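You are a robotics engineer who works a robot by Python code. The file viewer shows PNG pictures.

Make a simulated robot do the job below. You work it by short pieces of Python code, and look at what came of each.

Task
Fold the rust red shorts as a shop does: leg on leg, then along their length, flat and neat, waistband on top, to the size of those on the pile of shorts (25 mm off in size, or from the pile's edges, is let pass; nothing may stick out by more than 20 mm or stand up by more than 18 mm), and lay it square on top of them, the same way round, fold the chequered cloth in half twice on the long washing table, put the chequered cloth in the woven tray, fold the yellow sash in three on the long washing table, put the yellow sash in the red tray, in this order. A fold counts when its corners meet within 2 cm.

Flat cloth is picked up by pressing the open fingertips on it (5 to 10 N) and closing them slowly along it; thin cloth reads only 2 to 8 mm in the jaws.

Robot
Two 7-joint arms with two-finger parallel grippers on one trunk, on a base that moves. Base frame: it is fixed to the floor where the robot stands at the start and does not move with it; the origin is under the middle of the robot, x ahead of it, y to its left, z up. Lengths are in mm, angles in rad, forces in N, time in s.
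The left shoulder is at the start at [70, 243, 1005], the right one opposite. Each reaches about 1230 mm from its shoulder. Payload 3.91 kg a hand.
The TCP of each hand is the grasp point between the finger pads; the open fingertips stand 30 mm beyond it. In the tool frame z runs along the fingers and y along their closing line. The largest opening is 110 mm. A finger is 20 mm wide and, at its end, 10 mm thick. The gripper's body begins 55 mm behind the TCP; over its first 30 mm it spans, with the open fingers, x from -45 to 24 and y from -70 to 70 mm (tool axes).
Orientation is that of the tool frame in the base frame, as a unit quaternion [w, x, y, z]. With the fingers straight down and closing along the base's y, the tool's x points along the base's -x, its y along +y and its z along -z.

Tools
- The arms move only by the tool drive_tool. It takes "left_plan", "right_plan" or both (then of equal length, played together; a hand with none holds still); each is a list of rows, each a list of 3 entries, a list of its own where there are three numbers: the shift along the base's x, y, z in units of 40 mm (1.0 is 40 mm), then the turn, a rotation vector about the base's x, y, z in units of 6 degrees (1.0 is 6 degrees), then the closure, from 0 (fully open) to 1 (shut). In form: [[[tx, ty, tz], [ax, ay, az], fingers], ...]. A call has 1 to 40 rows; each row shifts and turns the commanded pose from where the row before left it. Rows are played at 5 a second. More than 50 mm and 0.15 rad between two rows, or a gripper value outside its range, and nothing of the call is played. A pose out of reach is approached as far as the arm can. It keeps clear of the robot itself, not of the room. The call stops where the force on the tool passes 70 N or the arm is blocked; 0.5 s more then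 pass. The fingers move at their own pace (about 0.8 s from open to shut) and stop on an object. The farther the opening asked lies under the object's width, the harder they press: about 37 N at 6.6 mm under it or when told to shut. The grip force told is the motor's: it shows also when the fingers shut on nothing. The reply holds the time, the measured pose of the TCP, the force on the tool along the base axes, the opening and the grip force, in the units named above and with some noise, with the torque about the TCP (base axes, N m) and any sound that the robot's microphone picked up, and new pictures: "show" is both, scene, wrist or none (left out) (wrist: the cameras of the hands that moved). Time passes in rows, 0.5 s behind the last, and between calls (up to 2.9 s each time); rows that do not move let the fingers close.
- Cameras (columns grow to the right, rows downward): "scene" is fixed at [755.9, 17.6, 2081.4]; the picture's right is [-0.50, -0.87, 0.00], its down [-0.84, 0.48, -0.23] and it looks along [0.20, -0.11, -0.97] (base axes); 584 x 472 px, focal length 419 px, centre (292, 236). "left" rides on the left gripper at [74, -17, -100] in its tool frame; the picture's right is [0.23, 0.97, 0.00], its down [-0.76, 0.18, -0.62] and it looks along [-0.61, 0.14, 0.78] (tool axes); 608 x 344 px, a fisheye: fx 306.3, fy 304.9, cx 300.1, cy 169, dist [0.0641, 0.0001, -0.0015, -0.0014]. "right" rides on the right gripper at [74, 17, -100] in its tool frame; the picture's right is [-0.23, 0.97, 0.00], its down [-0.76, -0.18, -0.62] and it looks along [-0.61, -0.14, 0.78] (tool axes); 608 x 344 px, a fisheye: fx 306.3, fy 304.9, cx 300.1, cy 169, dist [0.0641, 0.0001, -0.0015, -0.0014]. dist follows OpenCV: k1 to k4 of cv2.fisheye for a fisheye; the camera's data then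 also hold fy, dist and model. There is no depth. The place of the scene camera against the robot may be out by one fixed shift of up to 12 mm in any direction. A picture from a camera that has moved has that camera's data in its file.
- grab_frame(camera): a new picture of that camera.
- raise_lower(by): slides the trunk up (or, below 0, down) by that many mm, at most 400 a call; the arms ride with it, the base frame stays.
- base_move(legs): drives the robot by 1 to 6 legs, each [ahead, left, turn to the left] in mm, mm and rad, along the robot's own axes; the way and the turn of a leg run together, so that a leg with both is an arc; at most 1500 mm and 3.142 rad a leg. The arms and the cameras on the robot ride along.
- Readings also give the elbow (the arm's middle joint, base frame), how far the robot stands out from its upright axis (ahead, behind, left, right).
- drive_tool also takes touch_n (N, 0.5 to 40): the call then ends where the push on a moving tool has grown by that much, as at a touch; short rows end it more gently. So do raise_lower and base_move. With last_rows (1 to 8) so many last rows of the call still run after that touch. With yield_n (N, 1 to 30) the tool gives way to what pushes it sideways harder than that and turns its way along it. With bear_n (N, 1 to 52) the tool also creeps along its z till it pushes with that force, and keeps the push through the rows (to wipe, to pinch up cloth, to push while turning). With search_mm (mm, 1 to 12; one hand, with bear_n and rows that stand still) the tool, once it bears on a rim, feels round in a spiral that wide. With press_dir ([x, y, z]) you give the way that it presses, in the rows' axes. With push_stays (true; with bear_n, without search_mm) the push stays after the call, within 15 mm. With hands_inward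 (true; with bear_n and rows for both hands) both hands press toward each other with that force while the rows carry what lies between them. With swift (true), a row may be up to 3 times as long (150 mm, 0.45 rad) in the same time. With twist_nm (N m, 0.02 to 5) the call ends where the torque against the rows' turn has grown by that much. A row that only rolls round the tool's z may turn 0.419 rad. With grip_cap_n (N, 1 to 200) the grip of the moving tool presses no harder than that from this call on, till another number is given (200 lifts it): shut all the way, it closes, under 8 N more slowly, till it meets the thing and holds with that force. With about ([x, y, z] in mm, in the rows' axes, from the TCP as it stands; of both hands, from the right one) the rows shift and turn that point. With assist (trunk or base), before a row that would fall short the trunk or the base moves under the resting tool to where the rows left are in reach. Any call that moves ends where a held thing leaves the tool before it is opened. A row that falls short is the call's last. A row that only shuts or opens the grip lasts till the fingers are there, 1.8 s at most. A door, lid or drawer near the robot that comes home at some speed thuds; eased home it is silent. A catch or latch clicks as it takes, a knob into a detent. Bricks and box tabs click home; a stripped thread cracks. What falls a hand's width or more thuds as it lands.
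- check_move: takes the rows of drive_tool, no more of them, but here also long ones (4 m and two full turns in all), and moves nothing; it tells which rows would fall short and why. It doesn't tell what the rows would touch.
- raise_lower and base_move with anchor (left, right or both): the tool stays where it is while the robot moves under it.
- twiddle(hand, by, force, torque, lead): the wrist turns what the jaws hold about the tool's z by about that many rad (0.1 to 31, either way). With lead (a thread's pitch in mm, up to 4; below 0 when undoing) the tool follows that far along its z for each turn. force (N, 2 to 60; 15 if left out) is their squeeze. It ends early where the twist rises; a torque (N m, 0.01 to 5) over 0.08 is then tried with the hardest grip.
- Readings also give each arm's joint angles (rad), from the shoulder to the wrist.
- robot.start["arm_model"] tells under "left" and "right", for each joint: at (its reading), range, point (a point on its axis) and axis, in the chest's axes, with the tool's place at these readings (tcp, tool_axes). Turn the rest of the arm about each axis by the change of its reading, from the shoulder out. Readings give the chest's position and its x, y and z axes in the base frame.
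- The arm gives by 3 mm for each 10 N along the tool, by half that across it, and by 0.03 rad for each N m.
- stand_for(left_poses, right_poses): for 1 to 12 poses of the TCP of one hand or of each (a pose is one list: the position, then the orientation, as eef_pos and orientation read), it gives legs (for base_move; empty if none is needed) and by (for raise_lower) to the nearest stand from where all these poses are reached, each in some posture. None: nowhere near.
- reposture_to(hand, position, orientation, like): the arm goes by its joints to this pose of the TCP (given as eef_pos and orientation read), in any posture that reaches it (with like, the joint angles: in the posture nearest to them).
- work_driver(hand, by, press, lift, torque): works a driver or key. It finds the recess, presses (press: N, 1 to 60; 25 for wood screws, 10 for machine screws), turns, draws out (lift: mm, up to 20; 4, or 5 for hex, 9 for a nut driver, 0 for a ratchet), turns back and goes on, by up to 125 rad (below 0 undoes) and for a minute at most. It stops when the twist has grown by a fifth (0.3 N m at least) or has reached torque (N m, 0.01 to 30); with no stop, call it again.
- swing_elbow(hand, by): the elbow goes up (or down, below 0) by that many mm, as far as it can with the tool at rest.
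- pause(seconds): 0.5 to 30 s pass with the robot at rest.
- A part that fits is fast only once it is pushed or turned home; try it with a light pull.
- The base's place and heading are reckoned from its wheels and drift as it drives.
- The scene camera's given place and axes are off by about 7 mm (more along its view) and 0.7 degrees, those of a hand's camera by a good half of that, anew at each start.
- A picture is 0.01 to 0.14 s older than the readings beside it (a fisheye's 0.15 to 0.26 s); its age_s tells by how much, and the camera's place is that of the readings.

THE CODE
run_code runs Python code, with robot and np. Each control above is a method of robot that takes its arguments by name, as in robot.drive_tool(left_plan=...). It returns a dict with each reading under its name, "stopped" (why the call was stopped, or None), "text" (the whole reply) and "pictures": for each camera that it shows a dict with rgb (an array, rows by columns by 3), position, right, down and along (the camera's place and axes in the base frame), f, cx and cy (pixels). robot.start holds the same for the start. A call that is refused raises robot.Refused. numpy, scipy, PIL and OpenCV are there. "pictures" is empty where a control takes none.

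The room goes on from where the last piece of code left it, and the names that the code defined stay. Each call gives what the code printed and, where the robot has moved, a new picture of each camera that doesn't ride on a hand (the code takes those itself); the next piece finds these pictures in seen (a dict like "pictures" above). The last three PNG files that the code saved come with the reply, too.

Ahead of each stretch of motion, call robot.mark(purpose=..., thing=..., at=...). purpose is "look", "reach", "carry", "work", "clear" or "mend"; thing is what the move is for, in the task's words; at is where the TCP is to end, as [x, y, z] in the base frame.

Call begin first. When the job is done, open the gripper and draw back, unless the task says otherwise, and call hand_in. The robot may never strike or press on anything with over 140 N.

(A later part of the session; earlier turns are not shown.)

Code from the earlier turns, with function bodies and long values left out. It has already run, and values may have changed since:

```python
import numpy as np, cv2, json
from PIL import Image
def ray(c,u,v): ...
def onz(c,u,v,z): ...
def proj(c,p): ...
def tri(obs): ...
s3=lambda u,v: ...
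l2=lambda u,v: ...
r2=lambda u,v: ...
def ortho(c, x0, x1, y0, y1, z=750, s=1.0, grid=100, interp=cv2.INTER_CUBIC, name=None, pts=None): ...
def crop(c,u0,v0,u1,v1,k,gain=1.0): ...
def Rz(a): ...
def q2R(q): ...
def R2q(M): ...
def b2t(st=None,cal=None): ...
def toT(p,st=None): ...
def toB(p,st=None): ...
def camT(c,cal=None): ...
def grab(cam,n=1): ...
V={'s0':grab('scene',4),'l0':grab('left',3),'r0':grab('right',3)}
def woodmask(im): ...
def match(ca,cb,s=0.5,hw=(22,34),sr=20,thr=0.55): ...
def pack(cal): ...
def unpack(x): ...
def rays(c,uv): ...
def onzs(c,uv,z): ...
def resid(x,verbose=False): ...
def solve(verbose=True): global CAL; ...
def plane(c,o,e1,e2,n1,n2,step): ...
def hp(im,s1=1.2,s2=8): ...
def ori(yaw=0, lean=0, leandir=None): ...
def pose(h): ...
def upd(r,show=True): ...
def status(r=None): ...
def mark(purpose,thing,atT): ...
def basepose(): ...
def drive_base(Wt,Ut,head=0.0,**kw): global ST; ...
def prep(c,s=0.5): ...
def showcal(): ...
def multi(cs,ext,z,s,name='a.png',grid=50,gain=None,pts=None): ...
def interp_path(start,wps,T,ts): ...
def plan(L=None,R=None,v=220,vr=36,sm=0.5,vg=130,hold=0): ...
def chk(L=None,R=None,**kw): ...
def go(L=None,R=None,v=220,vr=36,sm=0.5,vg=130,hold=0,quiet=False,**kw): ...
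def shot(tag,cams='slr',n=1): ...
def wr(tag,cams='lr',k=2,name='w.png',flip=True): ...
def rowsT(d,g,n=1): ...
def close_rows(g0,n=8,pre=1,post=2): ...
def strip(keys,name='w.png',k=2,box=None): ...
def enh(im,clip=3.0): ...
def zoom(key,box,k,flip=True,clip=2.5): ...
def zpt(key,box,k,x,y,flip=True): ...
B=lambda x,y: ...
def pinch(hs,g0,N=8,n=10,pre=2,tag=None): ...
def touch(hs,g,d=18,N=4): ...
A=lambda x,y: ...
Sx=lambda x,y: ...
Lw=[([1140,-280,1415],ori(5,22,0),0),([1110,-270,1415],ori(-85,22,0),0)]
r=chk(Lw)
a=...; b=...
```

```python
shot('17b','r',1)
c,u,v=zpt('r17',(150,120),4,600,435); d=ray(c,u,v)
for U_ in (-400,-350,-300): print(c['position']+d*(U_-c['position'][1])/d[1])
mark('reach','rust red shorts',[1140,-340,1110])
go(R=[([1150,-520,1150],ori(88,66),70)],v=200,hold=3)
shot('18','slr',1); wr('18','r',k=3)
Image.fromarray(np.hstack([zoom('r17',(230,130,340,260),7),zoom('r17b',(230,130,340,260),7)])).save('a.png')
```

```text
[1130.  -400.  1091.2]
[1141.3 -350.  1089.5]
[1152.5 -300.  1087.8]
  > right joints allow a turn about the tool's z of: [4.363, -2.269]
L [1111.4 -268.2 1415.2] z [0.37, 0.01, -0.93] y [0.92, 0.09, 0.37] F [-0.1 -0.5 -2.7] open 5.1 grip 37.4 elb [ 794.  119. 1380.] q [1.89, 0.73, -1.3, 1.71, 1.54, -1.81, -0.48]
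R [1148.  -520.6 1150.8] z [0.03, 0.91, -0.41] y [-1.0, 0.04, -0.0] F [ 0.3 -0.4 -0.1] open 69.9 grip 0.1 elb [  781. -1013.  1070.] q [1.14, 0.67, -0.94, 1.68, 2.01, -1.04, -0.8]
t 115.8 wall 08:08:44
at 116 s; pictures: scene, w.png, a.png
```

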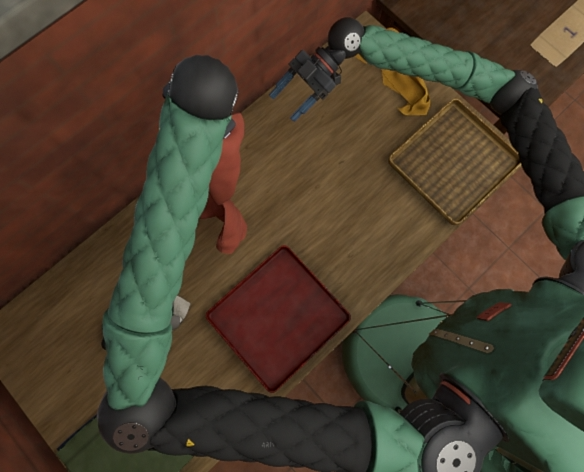

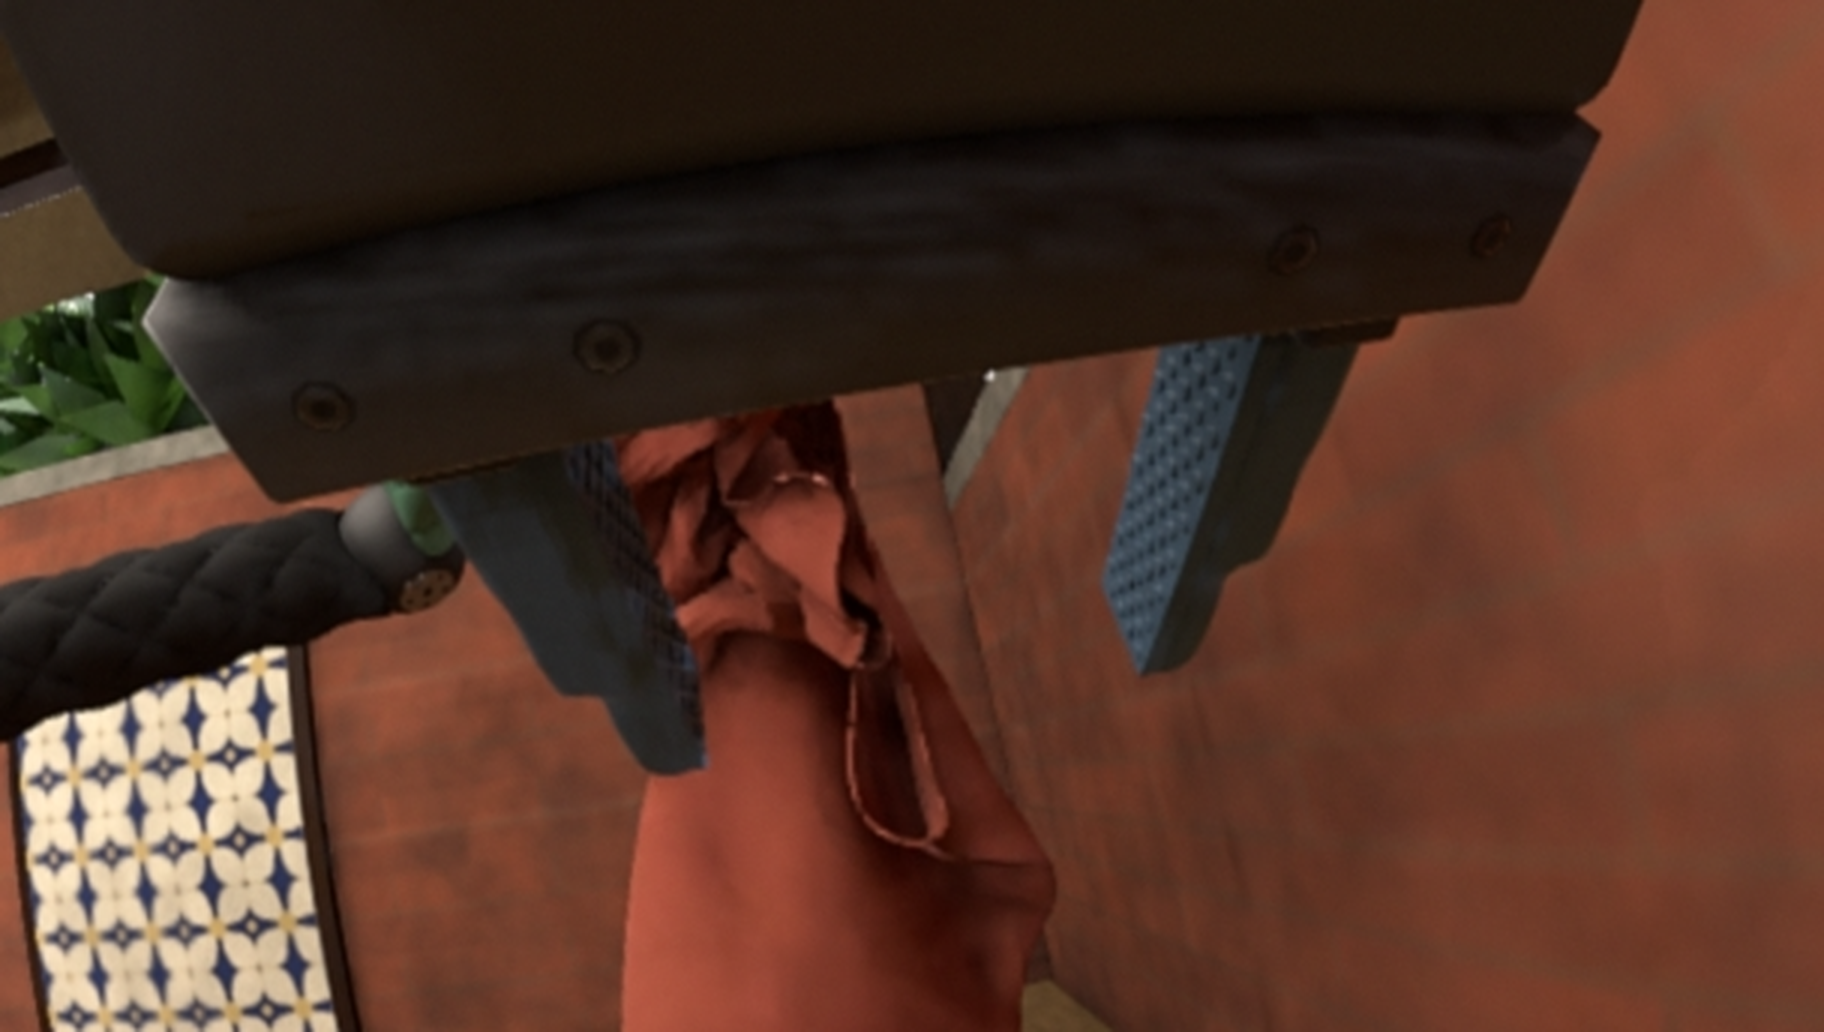

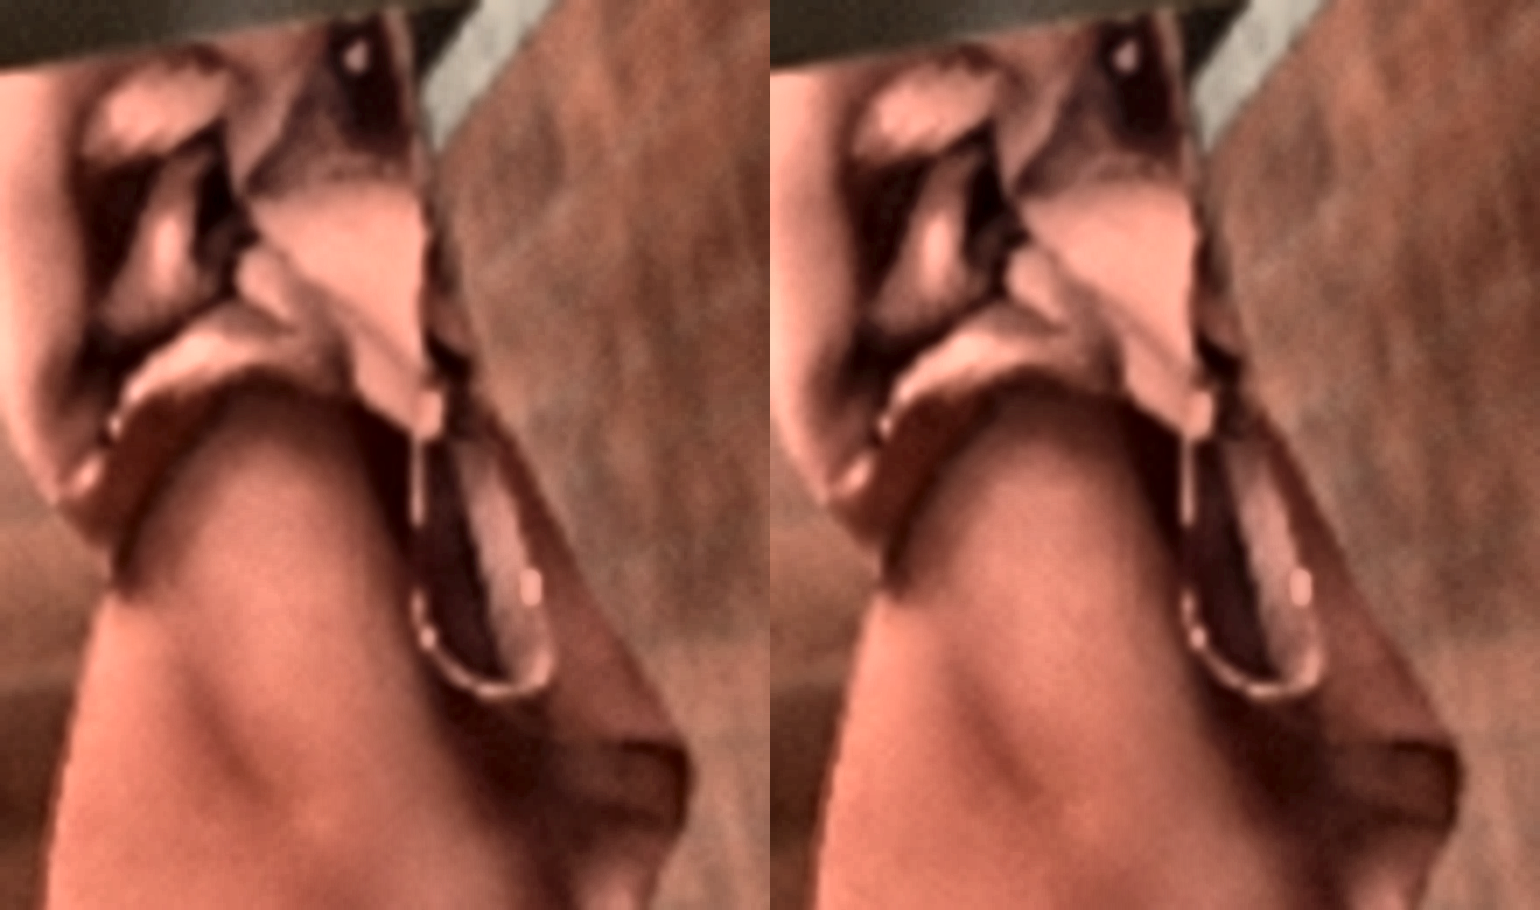

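```python
A=lambda x,y:zpt('r17b',(230,130),7,x-770,y); B=lambda x,y:zpt('r18',(0,0),3,x,y)
print('loop bottom',tri([A(1275,695),B(912,843)]))
print('loop left',tri([A(1195,635),B(860,812)]))
print('loop right',tri([A(1322,660),B(946,822)]))
print('flap tip',tri([A(1195,440),B(858,668)]))
print('flap upper',tri([A(1015,200),B(728,500)]))
print('fold right',tri([A(1455,748),B(1050,868)]))
V['r18']=grab('right',4)
Image.fromarray(zoom('r18',(200,125,370,320),6)).save('a.png')
```

```text
loop bottom (array([1162.7, -269.8, 1086. ]), [np.float64(1.2), np.float64(1.2)])
loop left (array([1143.9, -273.5, 1105. ]), [np.float64(1.1), np.float64(1.1)])
loop right (array([1176.7, -276.7, 1092.6]), [np.float64(0.6), np.float64(0.6)])
flap tip (array([1155.2, -270.3, 1160.6]), [np.float64(0.3), np.float64(0.3)])
flap upper (array([1115.1, -288.2, 1234. ]), [np.float64(1.1), np.float64(1.1)])
fold right (array([1227.8, -217.9, 1055.1]), [np.float64(0.7), np.float64(0.7)])
at 116 s; pictures: a.png
```

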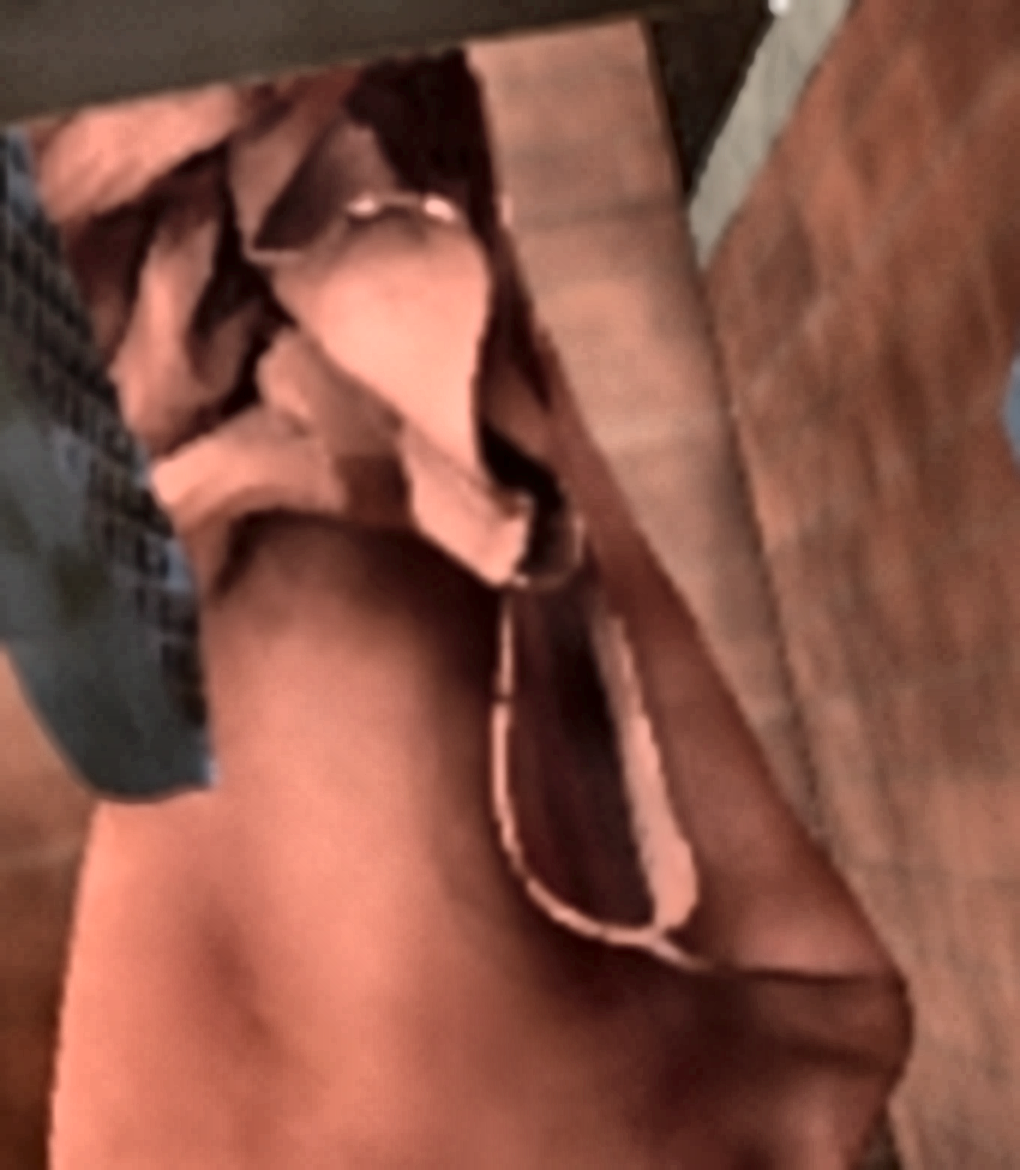

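```python
Q=ori(90,76); zt=Q[:,2]
G0=np.array([1163,-272,1105.])
mark('reach','rust red shorts',G0)
go(R=[(G0-70*zt,Q,62)],v=160,quiet=True)
shot('19','r',1)
A=lambda x,y:zpt('r18',(200,125),6,x,y)
def overlay(key,pts,box=(0,0,608,344),k=3,clip=2.0,flip=True):
    im=zoom(key,box,k,flip,clip).copy(); c=camT(V[key])
    for p in pts:
        u,v=proj(c,np.array(p,float))
        if flip: u=607-u;v=343-v
        cv2.circle(im,(int((u-box[0]+.5)*k),int((v-box[1]+.5)*k)),5,(0,255,0),2)
    return im
tip=G0+30*zt
Image.fromarray(overlay('r19',[[1162.7,-269.8,1086],[1143.9,-273.5,1105],[1176.7,-276.7,1092.6],tip+[31,0,0],tip-[31,0,0]],(140,100,460,344),5)).save('a.png')
```

```text
at 119 s; pictures: scene, a.png
```

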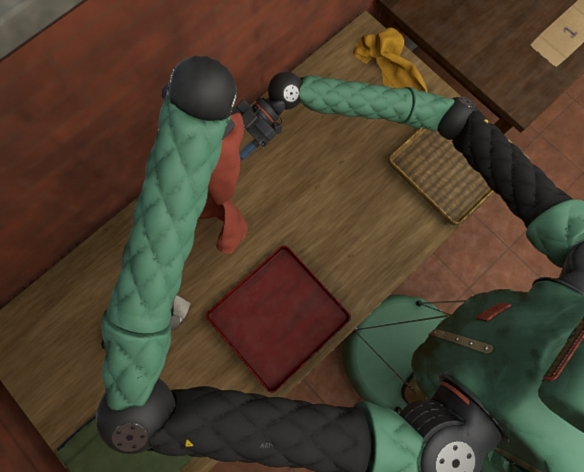

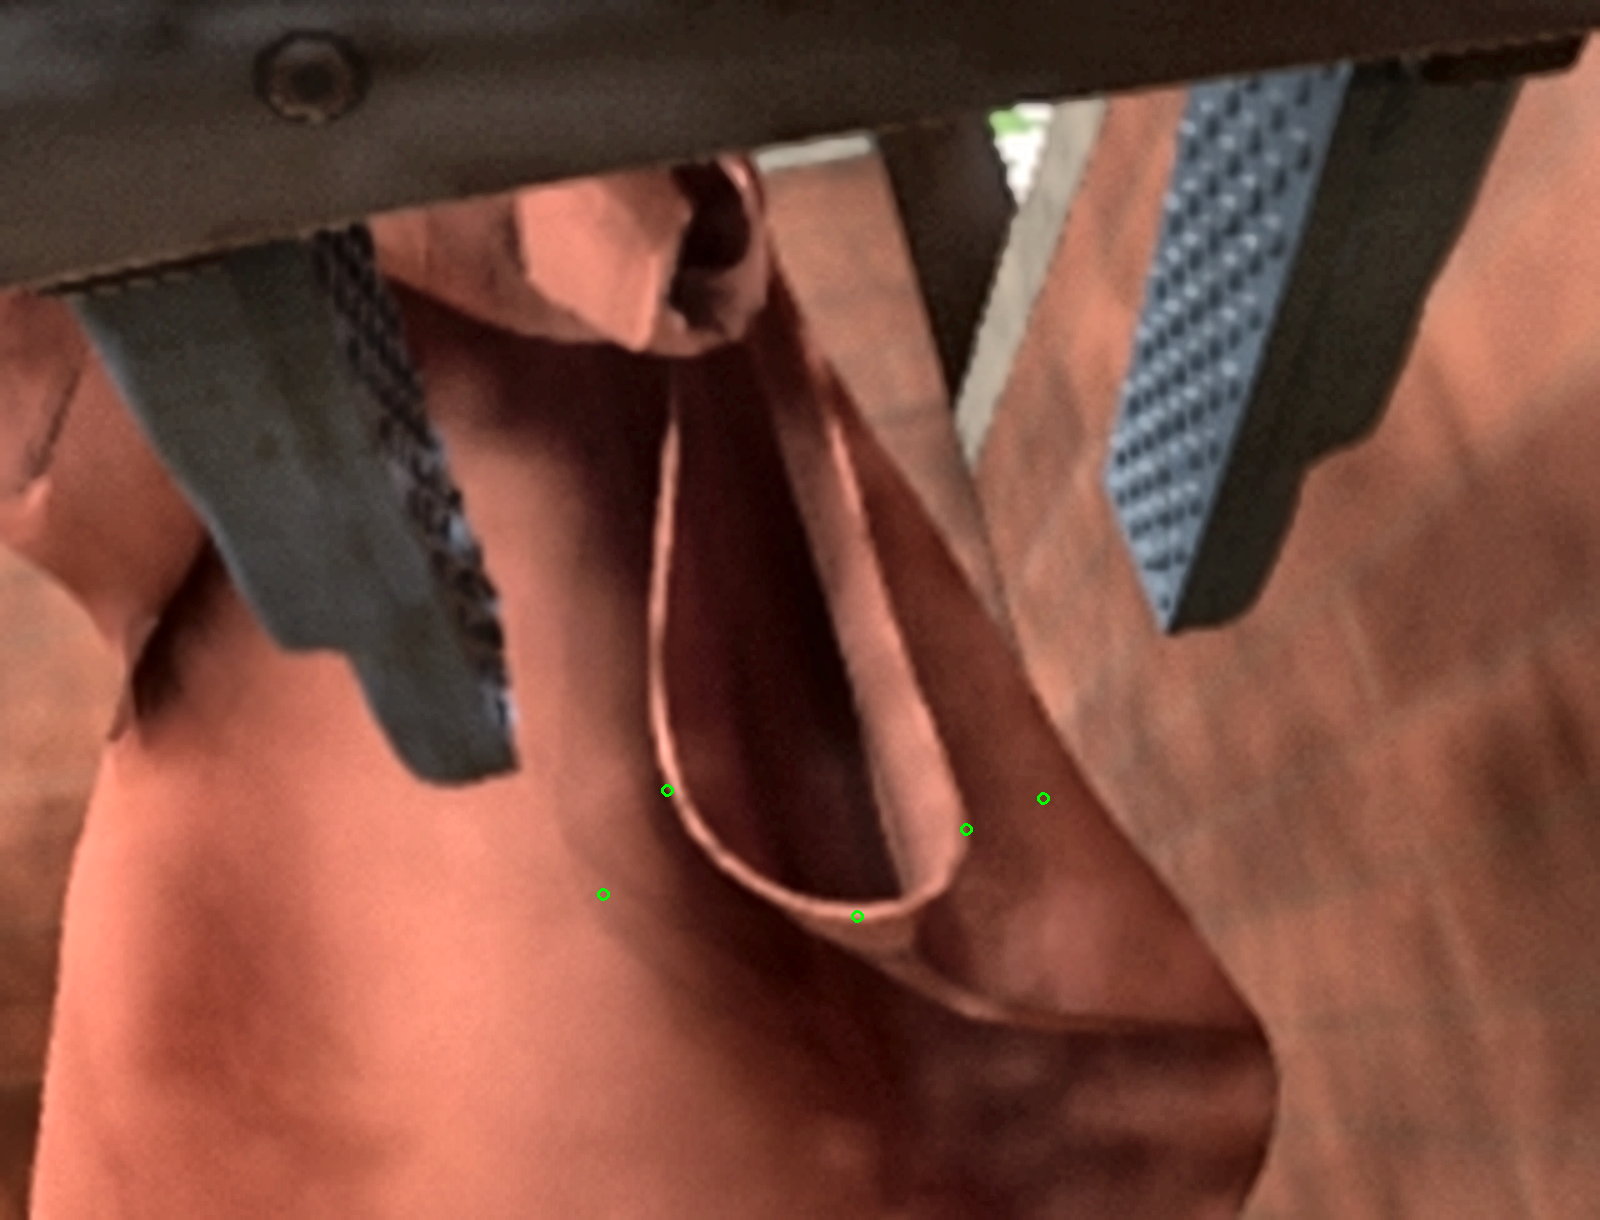

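```python
go(R=[(G0+[1,0,-1],Q,56)],v=80,sm=.4,quiet=True)
shot('20','r',1); Image.fromarray(zoom('r20',(140,100,460,344),4)).save('a.png'); status()
```

```text
L [1110.7 -266.6 1414.2] z [0.37, 0.01, -0.93] y [0.92, 0.09, 0.37] F [ 0.6 -1.1 -2.1] open 5.1 grip 36.9 elb [ 792.  117. 1382.] q [1.89, 0.73, -1.3, 1.72, 1.54, -1.81, -0.48]
R [1165.3 -272.2 1104.6] z [-0.0, 0.97, -0.24] y [-1.0, -0.0, -0.0] F [-0.1  0.2  0.4] open 56.5 grip 0.1 elb [ 850. -832. 1018.] q [1.1, 0.3, -1.01, 1.49, 1.92, -0.83, -0.84]
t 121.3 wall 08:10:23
at 121 s; pictures: scene, a.png
```

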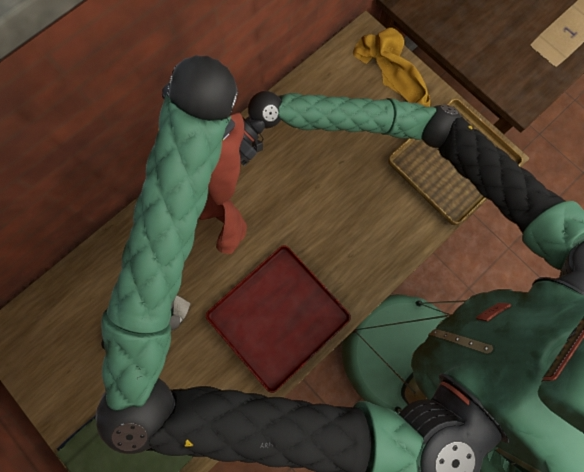

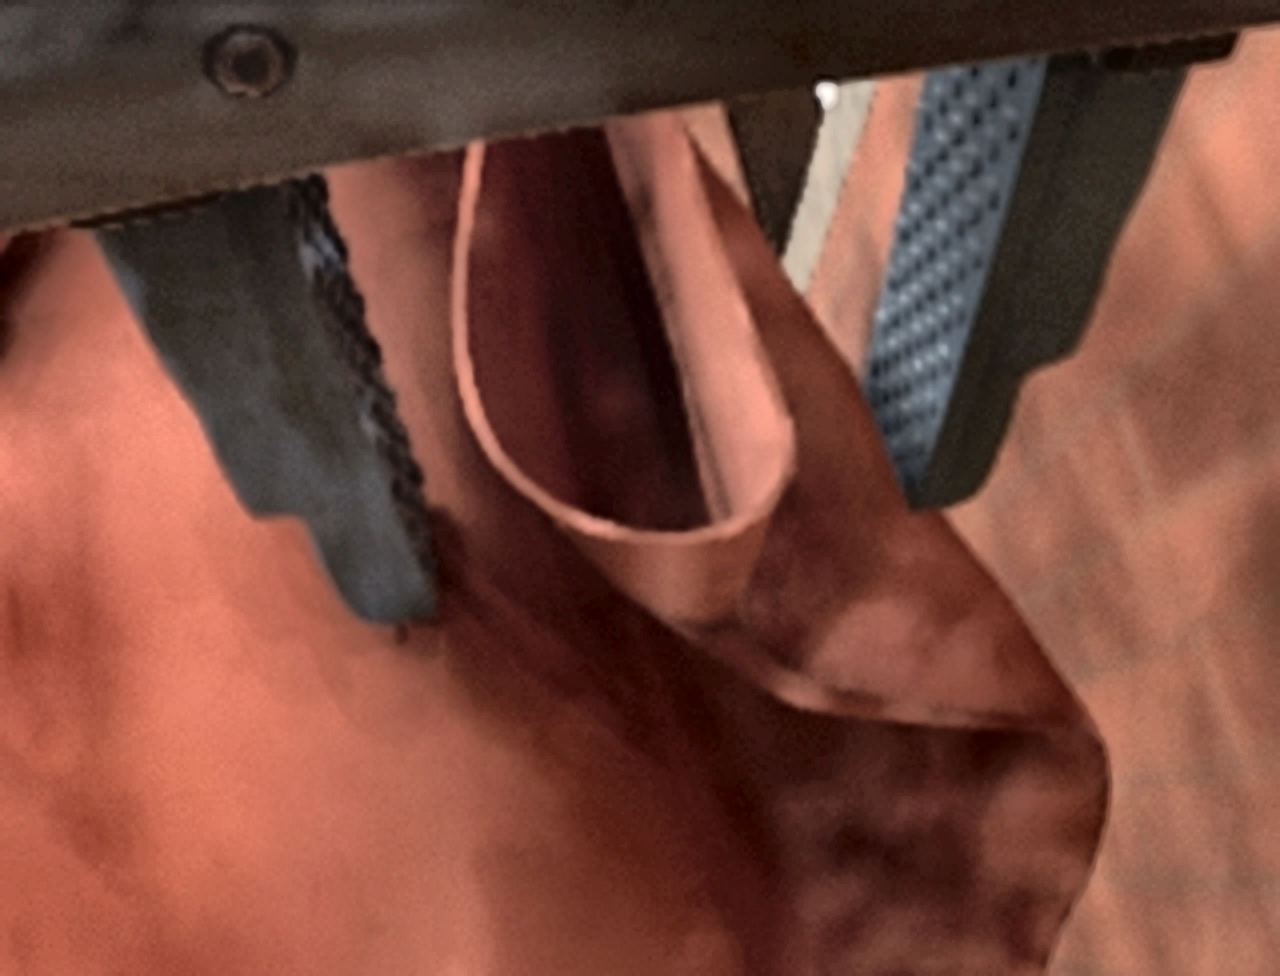

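```python
go(R=[(None,None,0)],vg=70,sm=.2,hold=0)
shot('21','r',1); Image.fromarray(zoom('r21',(140,100,460,344),3)).save('a.png')
```

```text
> right joints allow a turn about the tool's z of: [4.363, -2.094]
L [1110.8 -266.3 1414. ] z [0.37, 0.01, -0.93] y [0.92, 0.09, 0.37] F [ 0.6  1.3 -2.7] open 5.1 grip 37.0 elb [ 792.  117. 1382.] q [1.89, 0.73, -1.3, 1.72, 1.54, -1.81, -0.48]
R [1165.4 -272.2 1105.7] z [-0.0, 0.97, -0.23] y [-1.0, -0.0, -0.0] F [-0.5 -0.6 -0.3] open 3.0 grip 37.1 elb [ 848. -830. 1015.] q [1.1, 0.3, -1.01, 1.49, 1.92, -0.83, -0.84]
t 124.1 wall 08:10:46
at 124 s; pictures: scene, a.png
```

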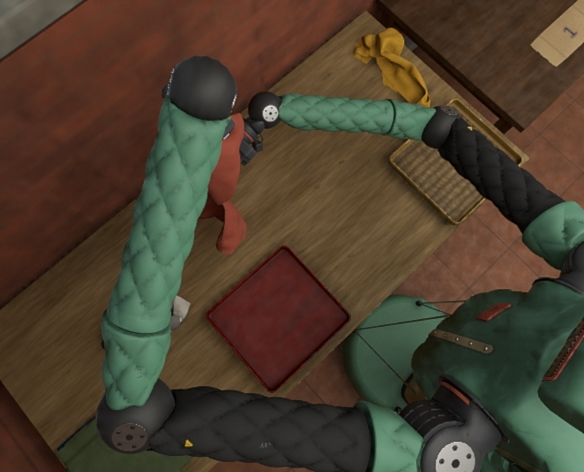

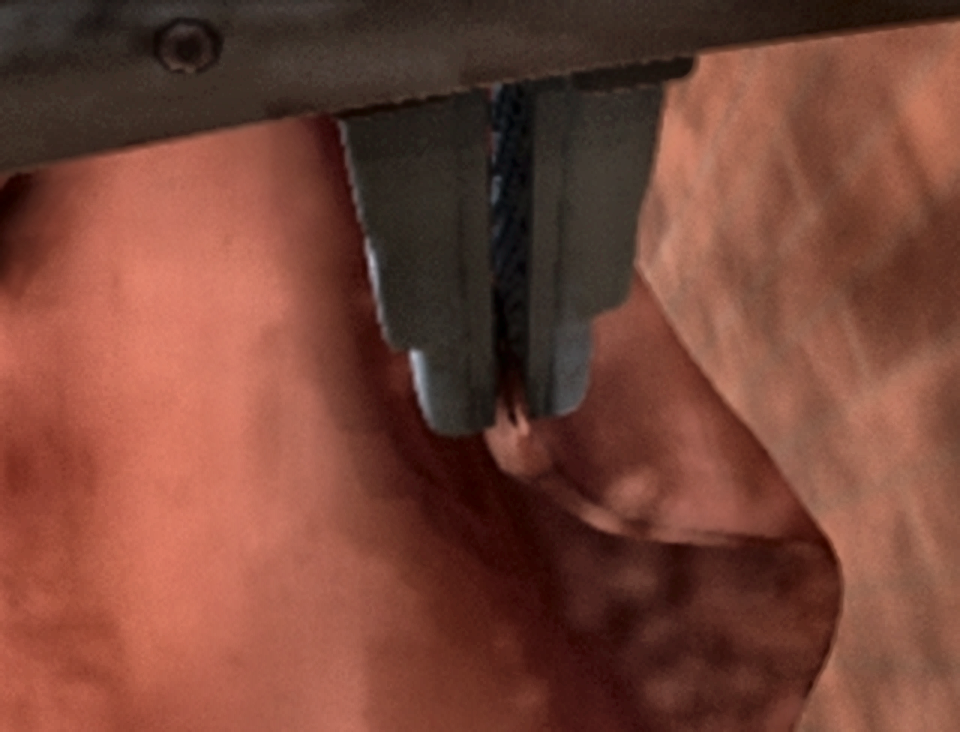

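```python
Lw=[([1110,-200,1350],ori(-85,18,0),0),([1110,-200,1280],ori(-88,15,-60),0),([1110,-195,1280],None,70),([1120,-60,1190],ori(-90,62),90)]
Rw=[([1140,-400,1200],ori(90,55),0),([1110,-470,1380],ori(90,22,30),0),([1110,-472,1390],None,0),([1100,-480,1510],ori(90,28,15),0)]
r=chk(Lw,Rw)
if 'every row' in r['text']:
    mark('work','rust red shorts',Rw[-1][0])
    go(Lw,Rw,v=170,hold=4); shot('22','slr',1); wr('22','lr',k=2)
```

```text
check 23 rows: every row is in reach
  > left joints allow a turn about the tool's z of: [1.92, -4.363]
  > right joints allow a turn about the tool's z of: [3.491, -2.443]
L [1120.8  -65.6 1190.8] z [-0.0, -0.88, -0.47] y [1.0, -0.0, -0.0] F [-0.6 -1.5  0.3] open 90.3 grip 0.1 elb [ 648.  262. 1172.] q [1.25, 1.12, -1.03, 1.57, 2.41, -1.34, -1.15]
R [1099.6 -479.2 1510.1] z [0.46, 0.12, -0.88] y [-0.89, 0.03, -0.46] F [-0.5  0.1 -2.4] open 3.0 grip 37.4 elb [ 822. -914. 1454.] q [2.0, 0.47, -1.29, 1.57, 1.58, -1.72, -0.46]
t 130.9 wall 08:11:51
at 133 s; pictures: scene, w.png
```

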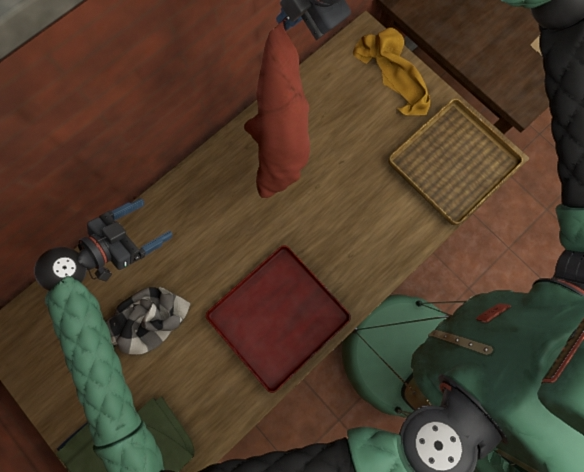

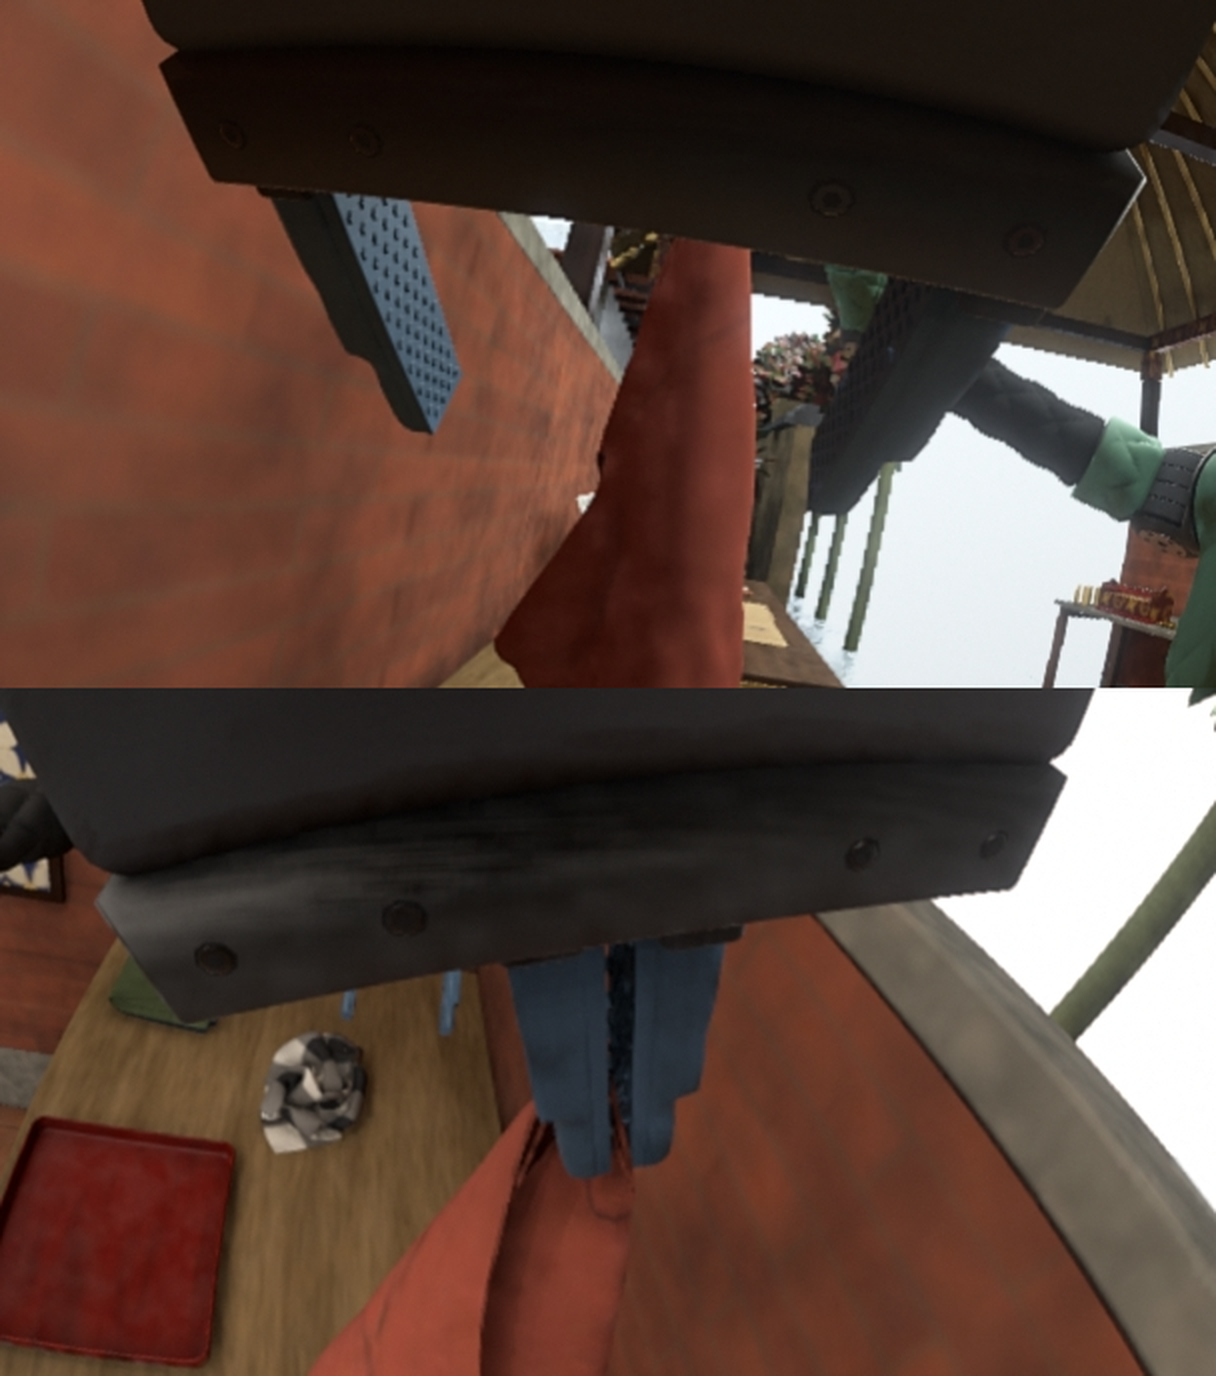

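```python
shot('22','slr',1)
a=zoom('s22',(225,0,335,210),5,False); b=zoom('r22',(140,134,380,344),5)
Image.fromarray(np.hstack([a,b])).save('a.png')
```

```text
at 137 s; pictures: a.png
```

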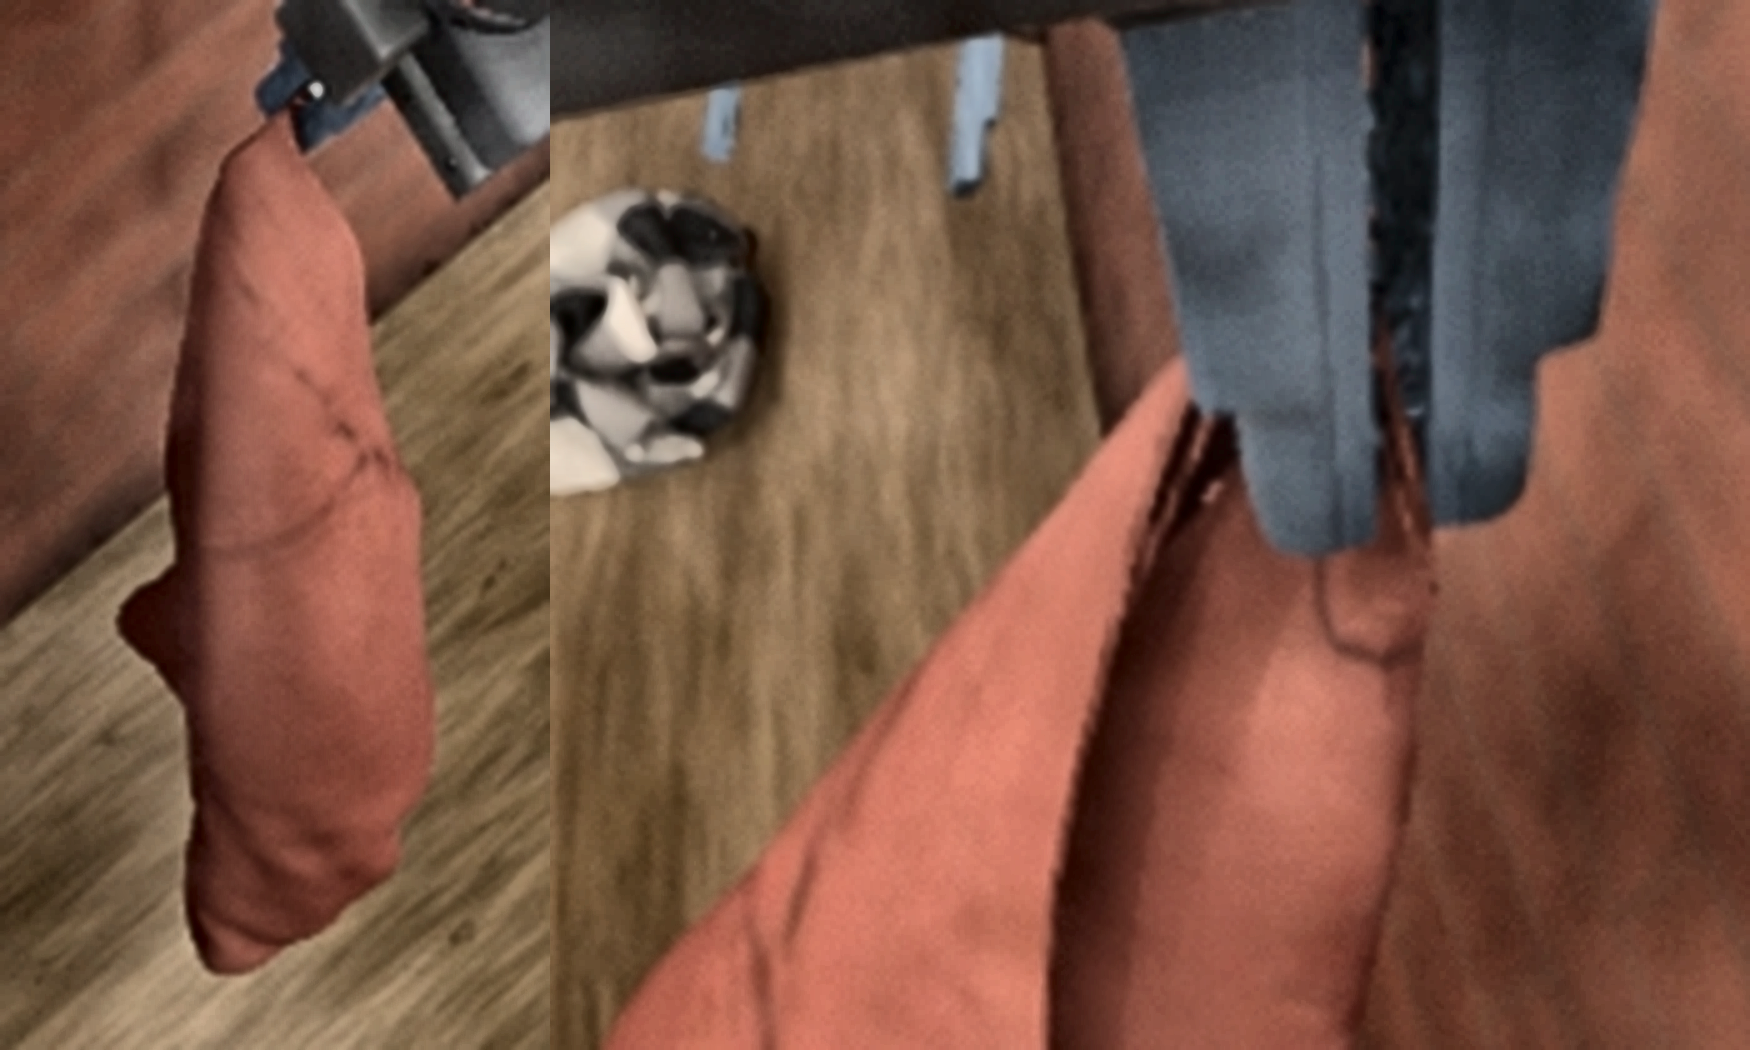

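```python
Lw=[([1110,-70,1160],ori(-90,62),90),([1100,-90,1130],ori(-90,62),90)]
Rw=[([1100,-480,1510],ori(5,26,10),0),([1090,-480,1510],ori(-80,24,10),0)]
r=chk(Lw,Rw)
if 'every row' in r['text']:
    mark('work','rust red shorts',Rw[-1][0])
    go(Lw,Rw,v=170,vr=40,sm=.8,hold=8); shot('23','slr',1)
    a=zoom('s23',(215,0,345,224),5,False); b=zoom('l23',(190,110,440,334),5)
    Image.fromarray(np.hstack([a,b])).save('a.png'); wr('23','r',k=1)
```

```text
check 27 rows: every row is in reach
  > left joints allow a turn about the tool's z of: [1.92, -4.538]
  > right joints allow a turn about the tool's z of: [0.524, -5.411]
L [1101.   -89.5 1129.7] z [-0.0, -0.88, -0.47] y [1.0, -0.0, -0.0] F [ 0.8 -0.2 -0.7] open 90.3 grip 0.1 elb [ 630.  268. 1156.] q [1.18, 1.15, -1.06, 1.66, 2.4, -1.24, -1.2]
R [1090.3 -479.3 1509.5] z [0.4, 0.07, -0.91] y [0.9, 0.15, 0.41] F [ 0.3  0.7 -1.5] open 3.0 grip 37.1 elb [ 815. -907. 1466.] q [2.03, 0.46, -1.32, 1.55, 1.64, -1.77, 2.51]
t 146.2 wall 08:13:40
at 148 s; pictures: scene, a.png, w.png
```

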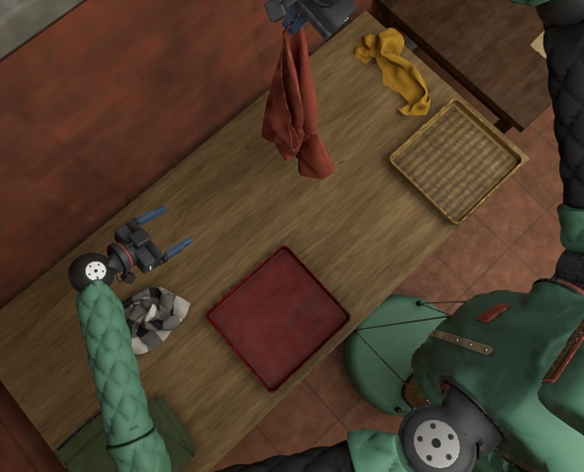

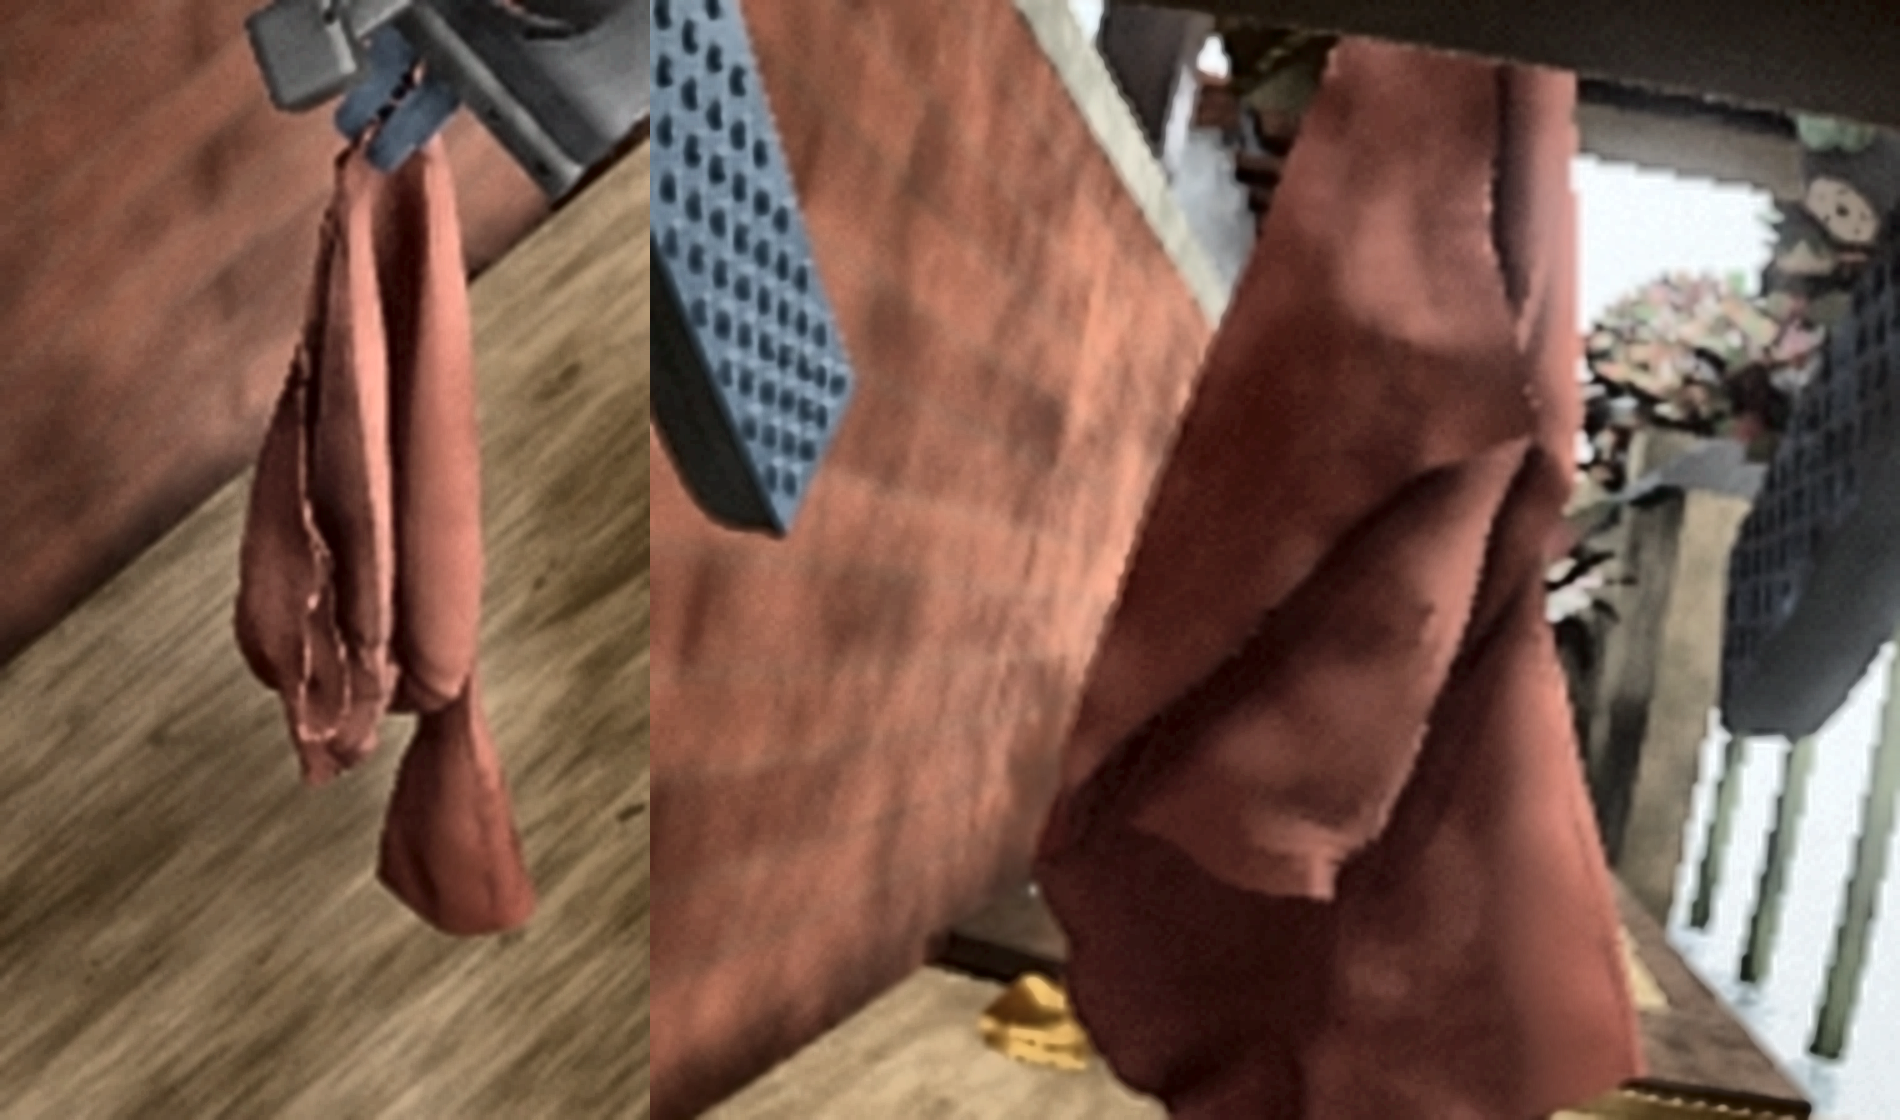

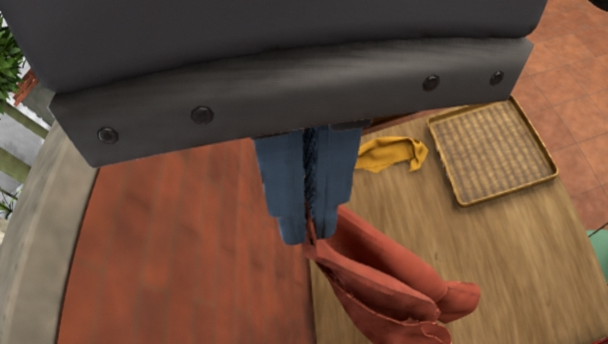

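```python
shot('23','slr',1)
a=zoom('s23',(255,70,325,180),8,False); b=zoom('l23',(320,140,400,250),8); c=zoom('r23',(360,289,470,344),16)[:,:,:]
c=zoom('r23',(370,234,460,344),8)
Image.fromarray(np.hstack([a,b,c])).save('a.png')
```

```text
at 152 s; pictures: a.png
```

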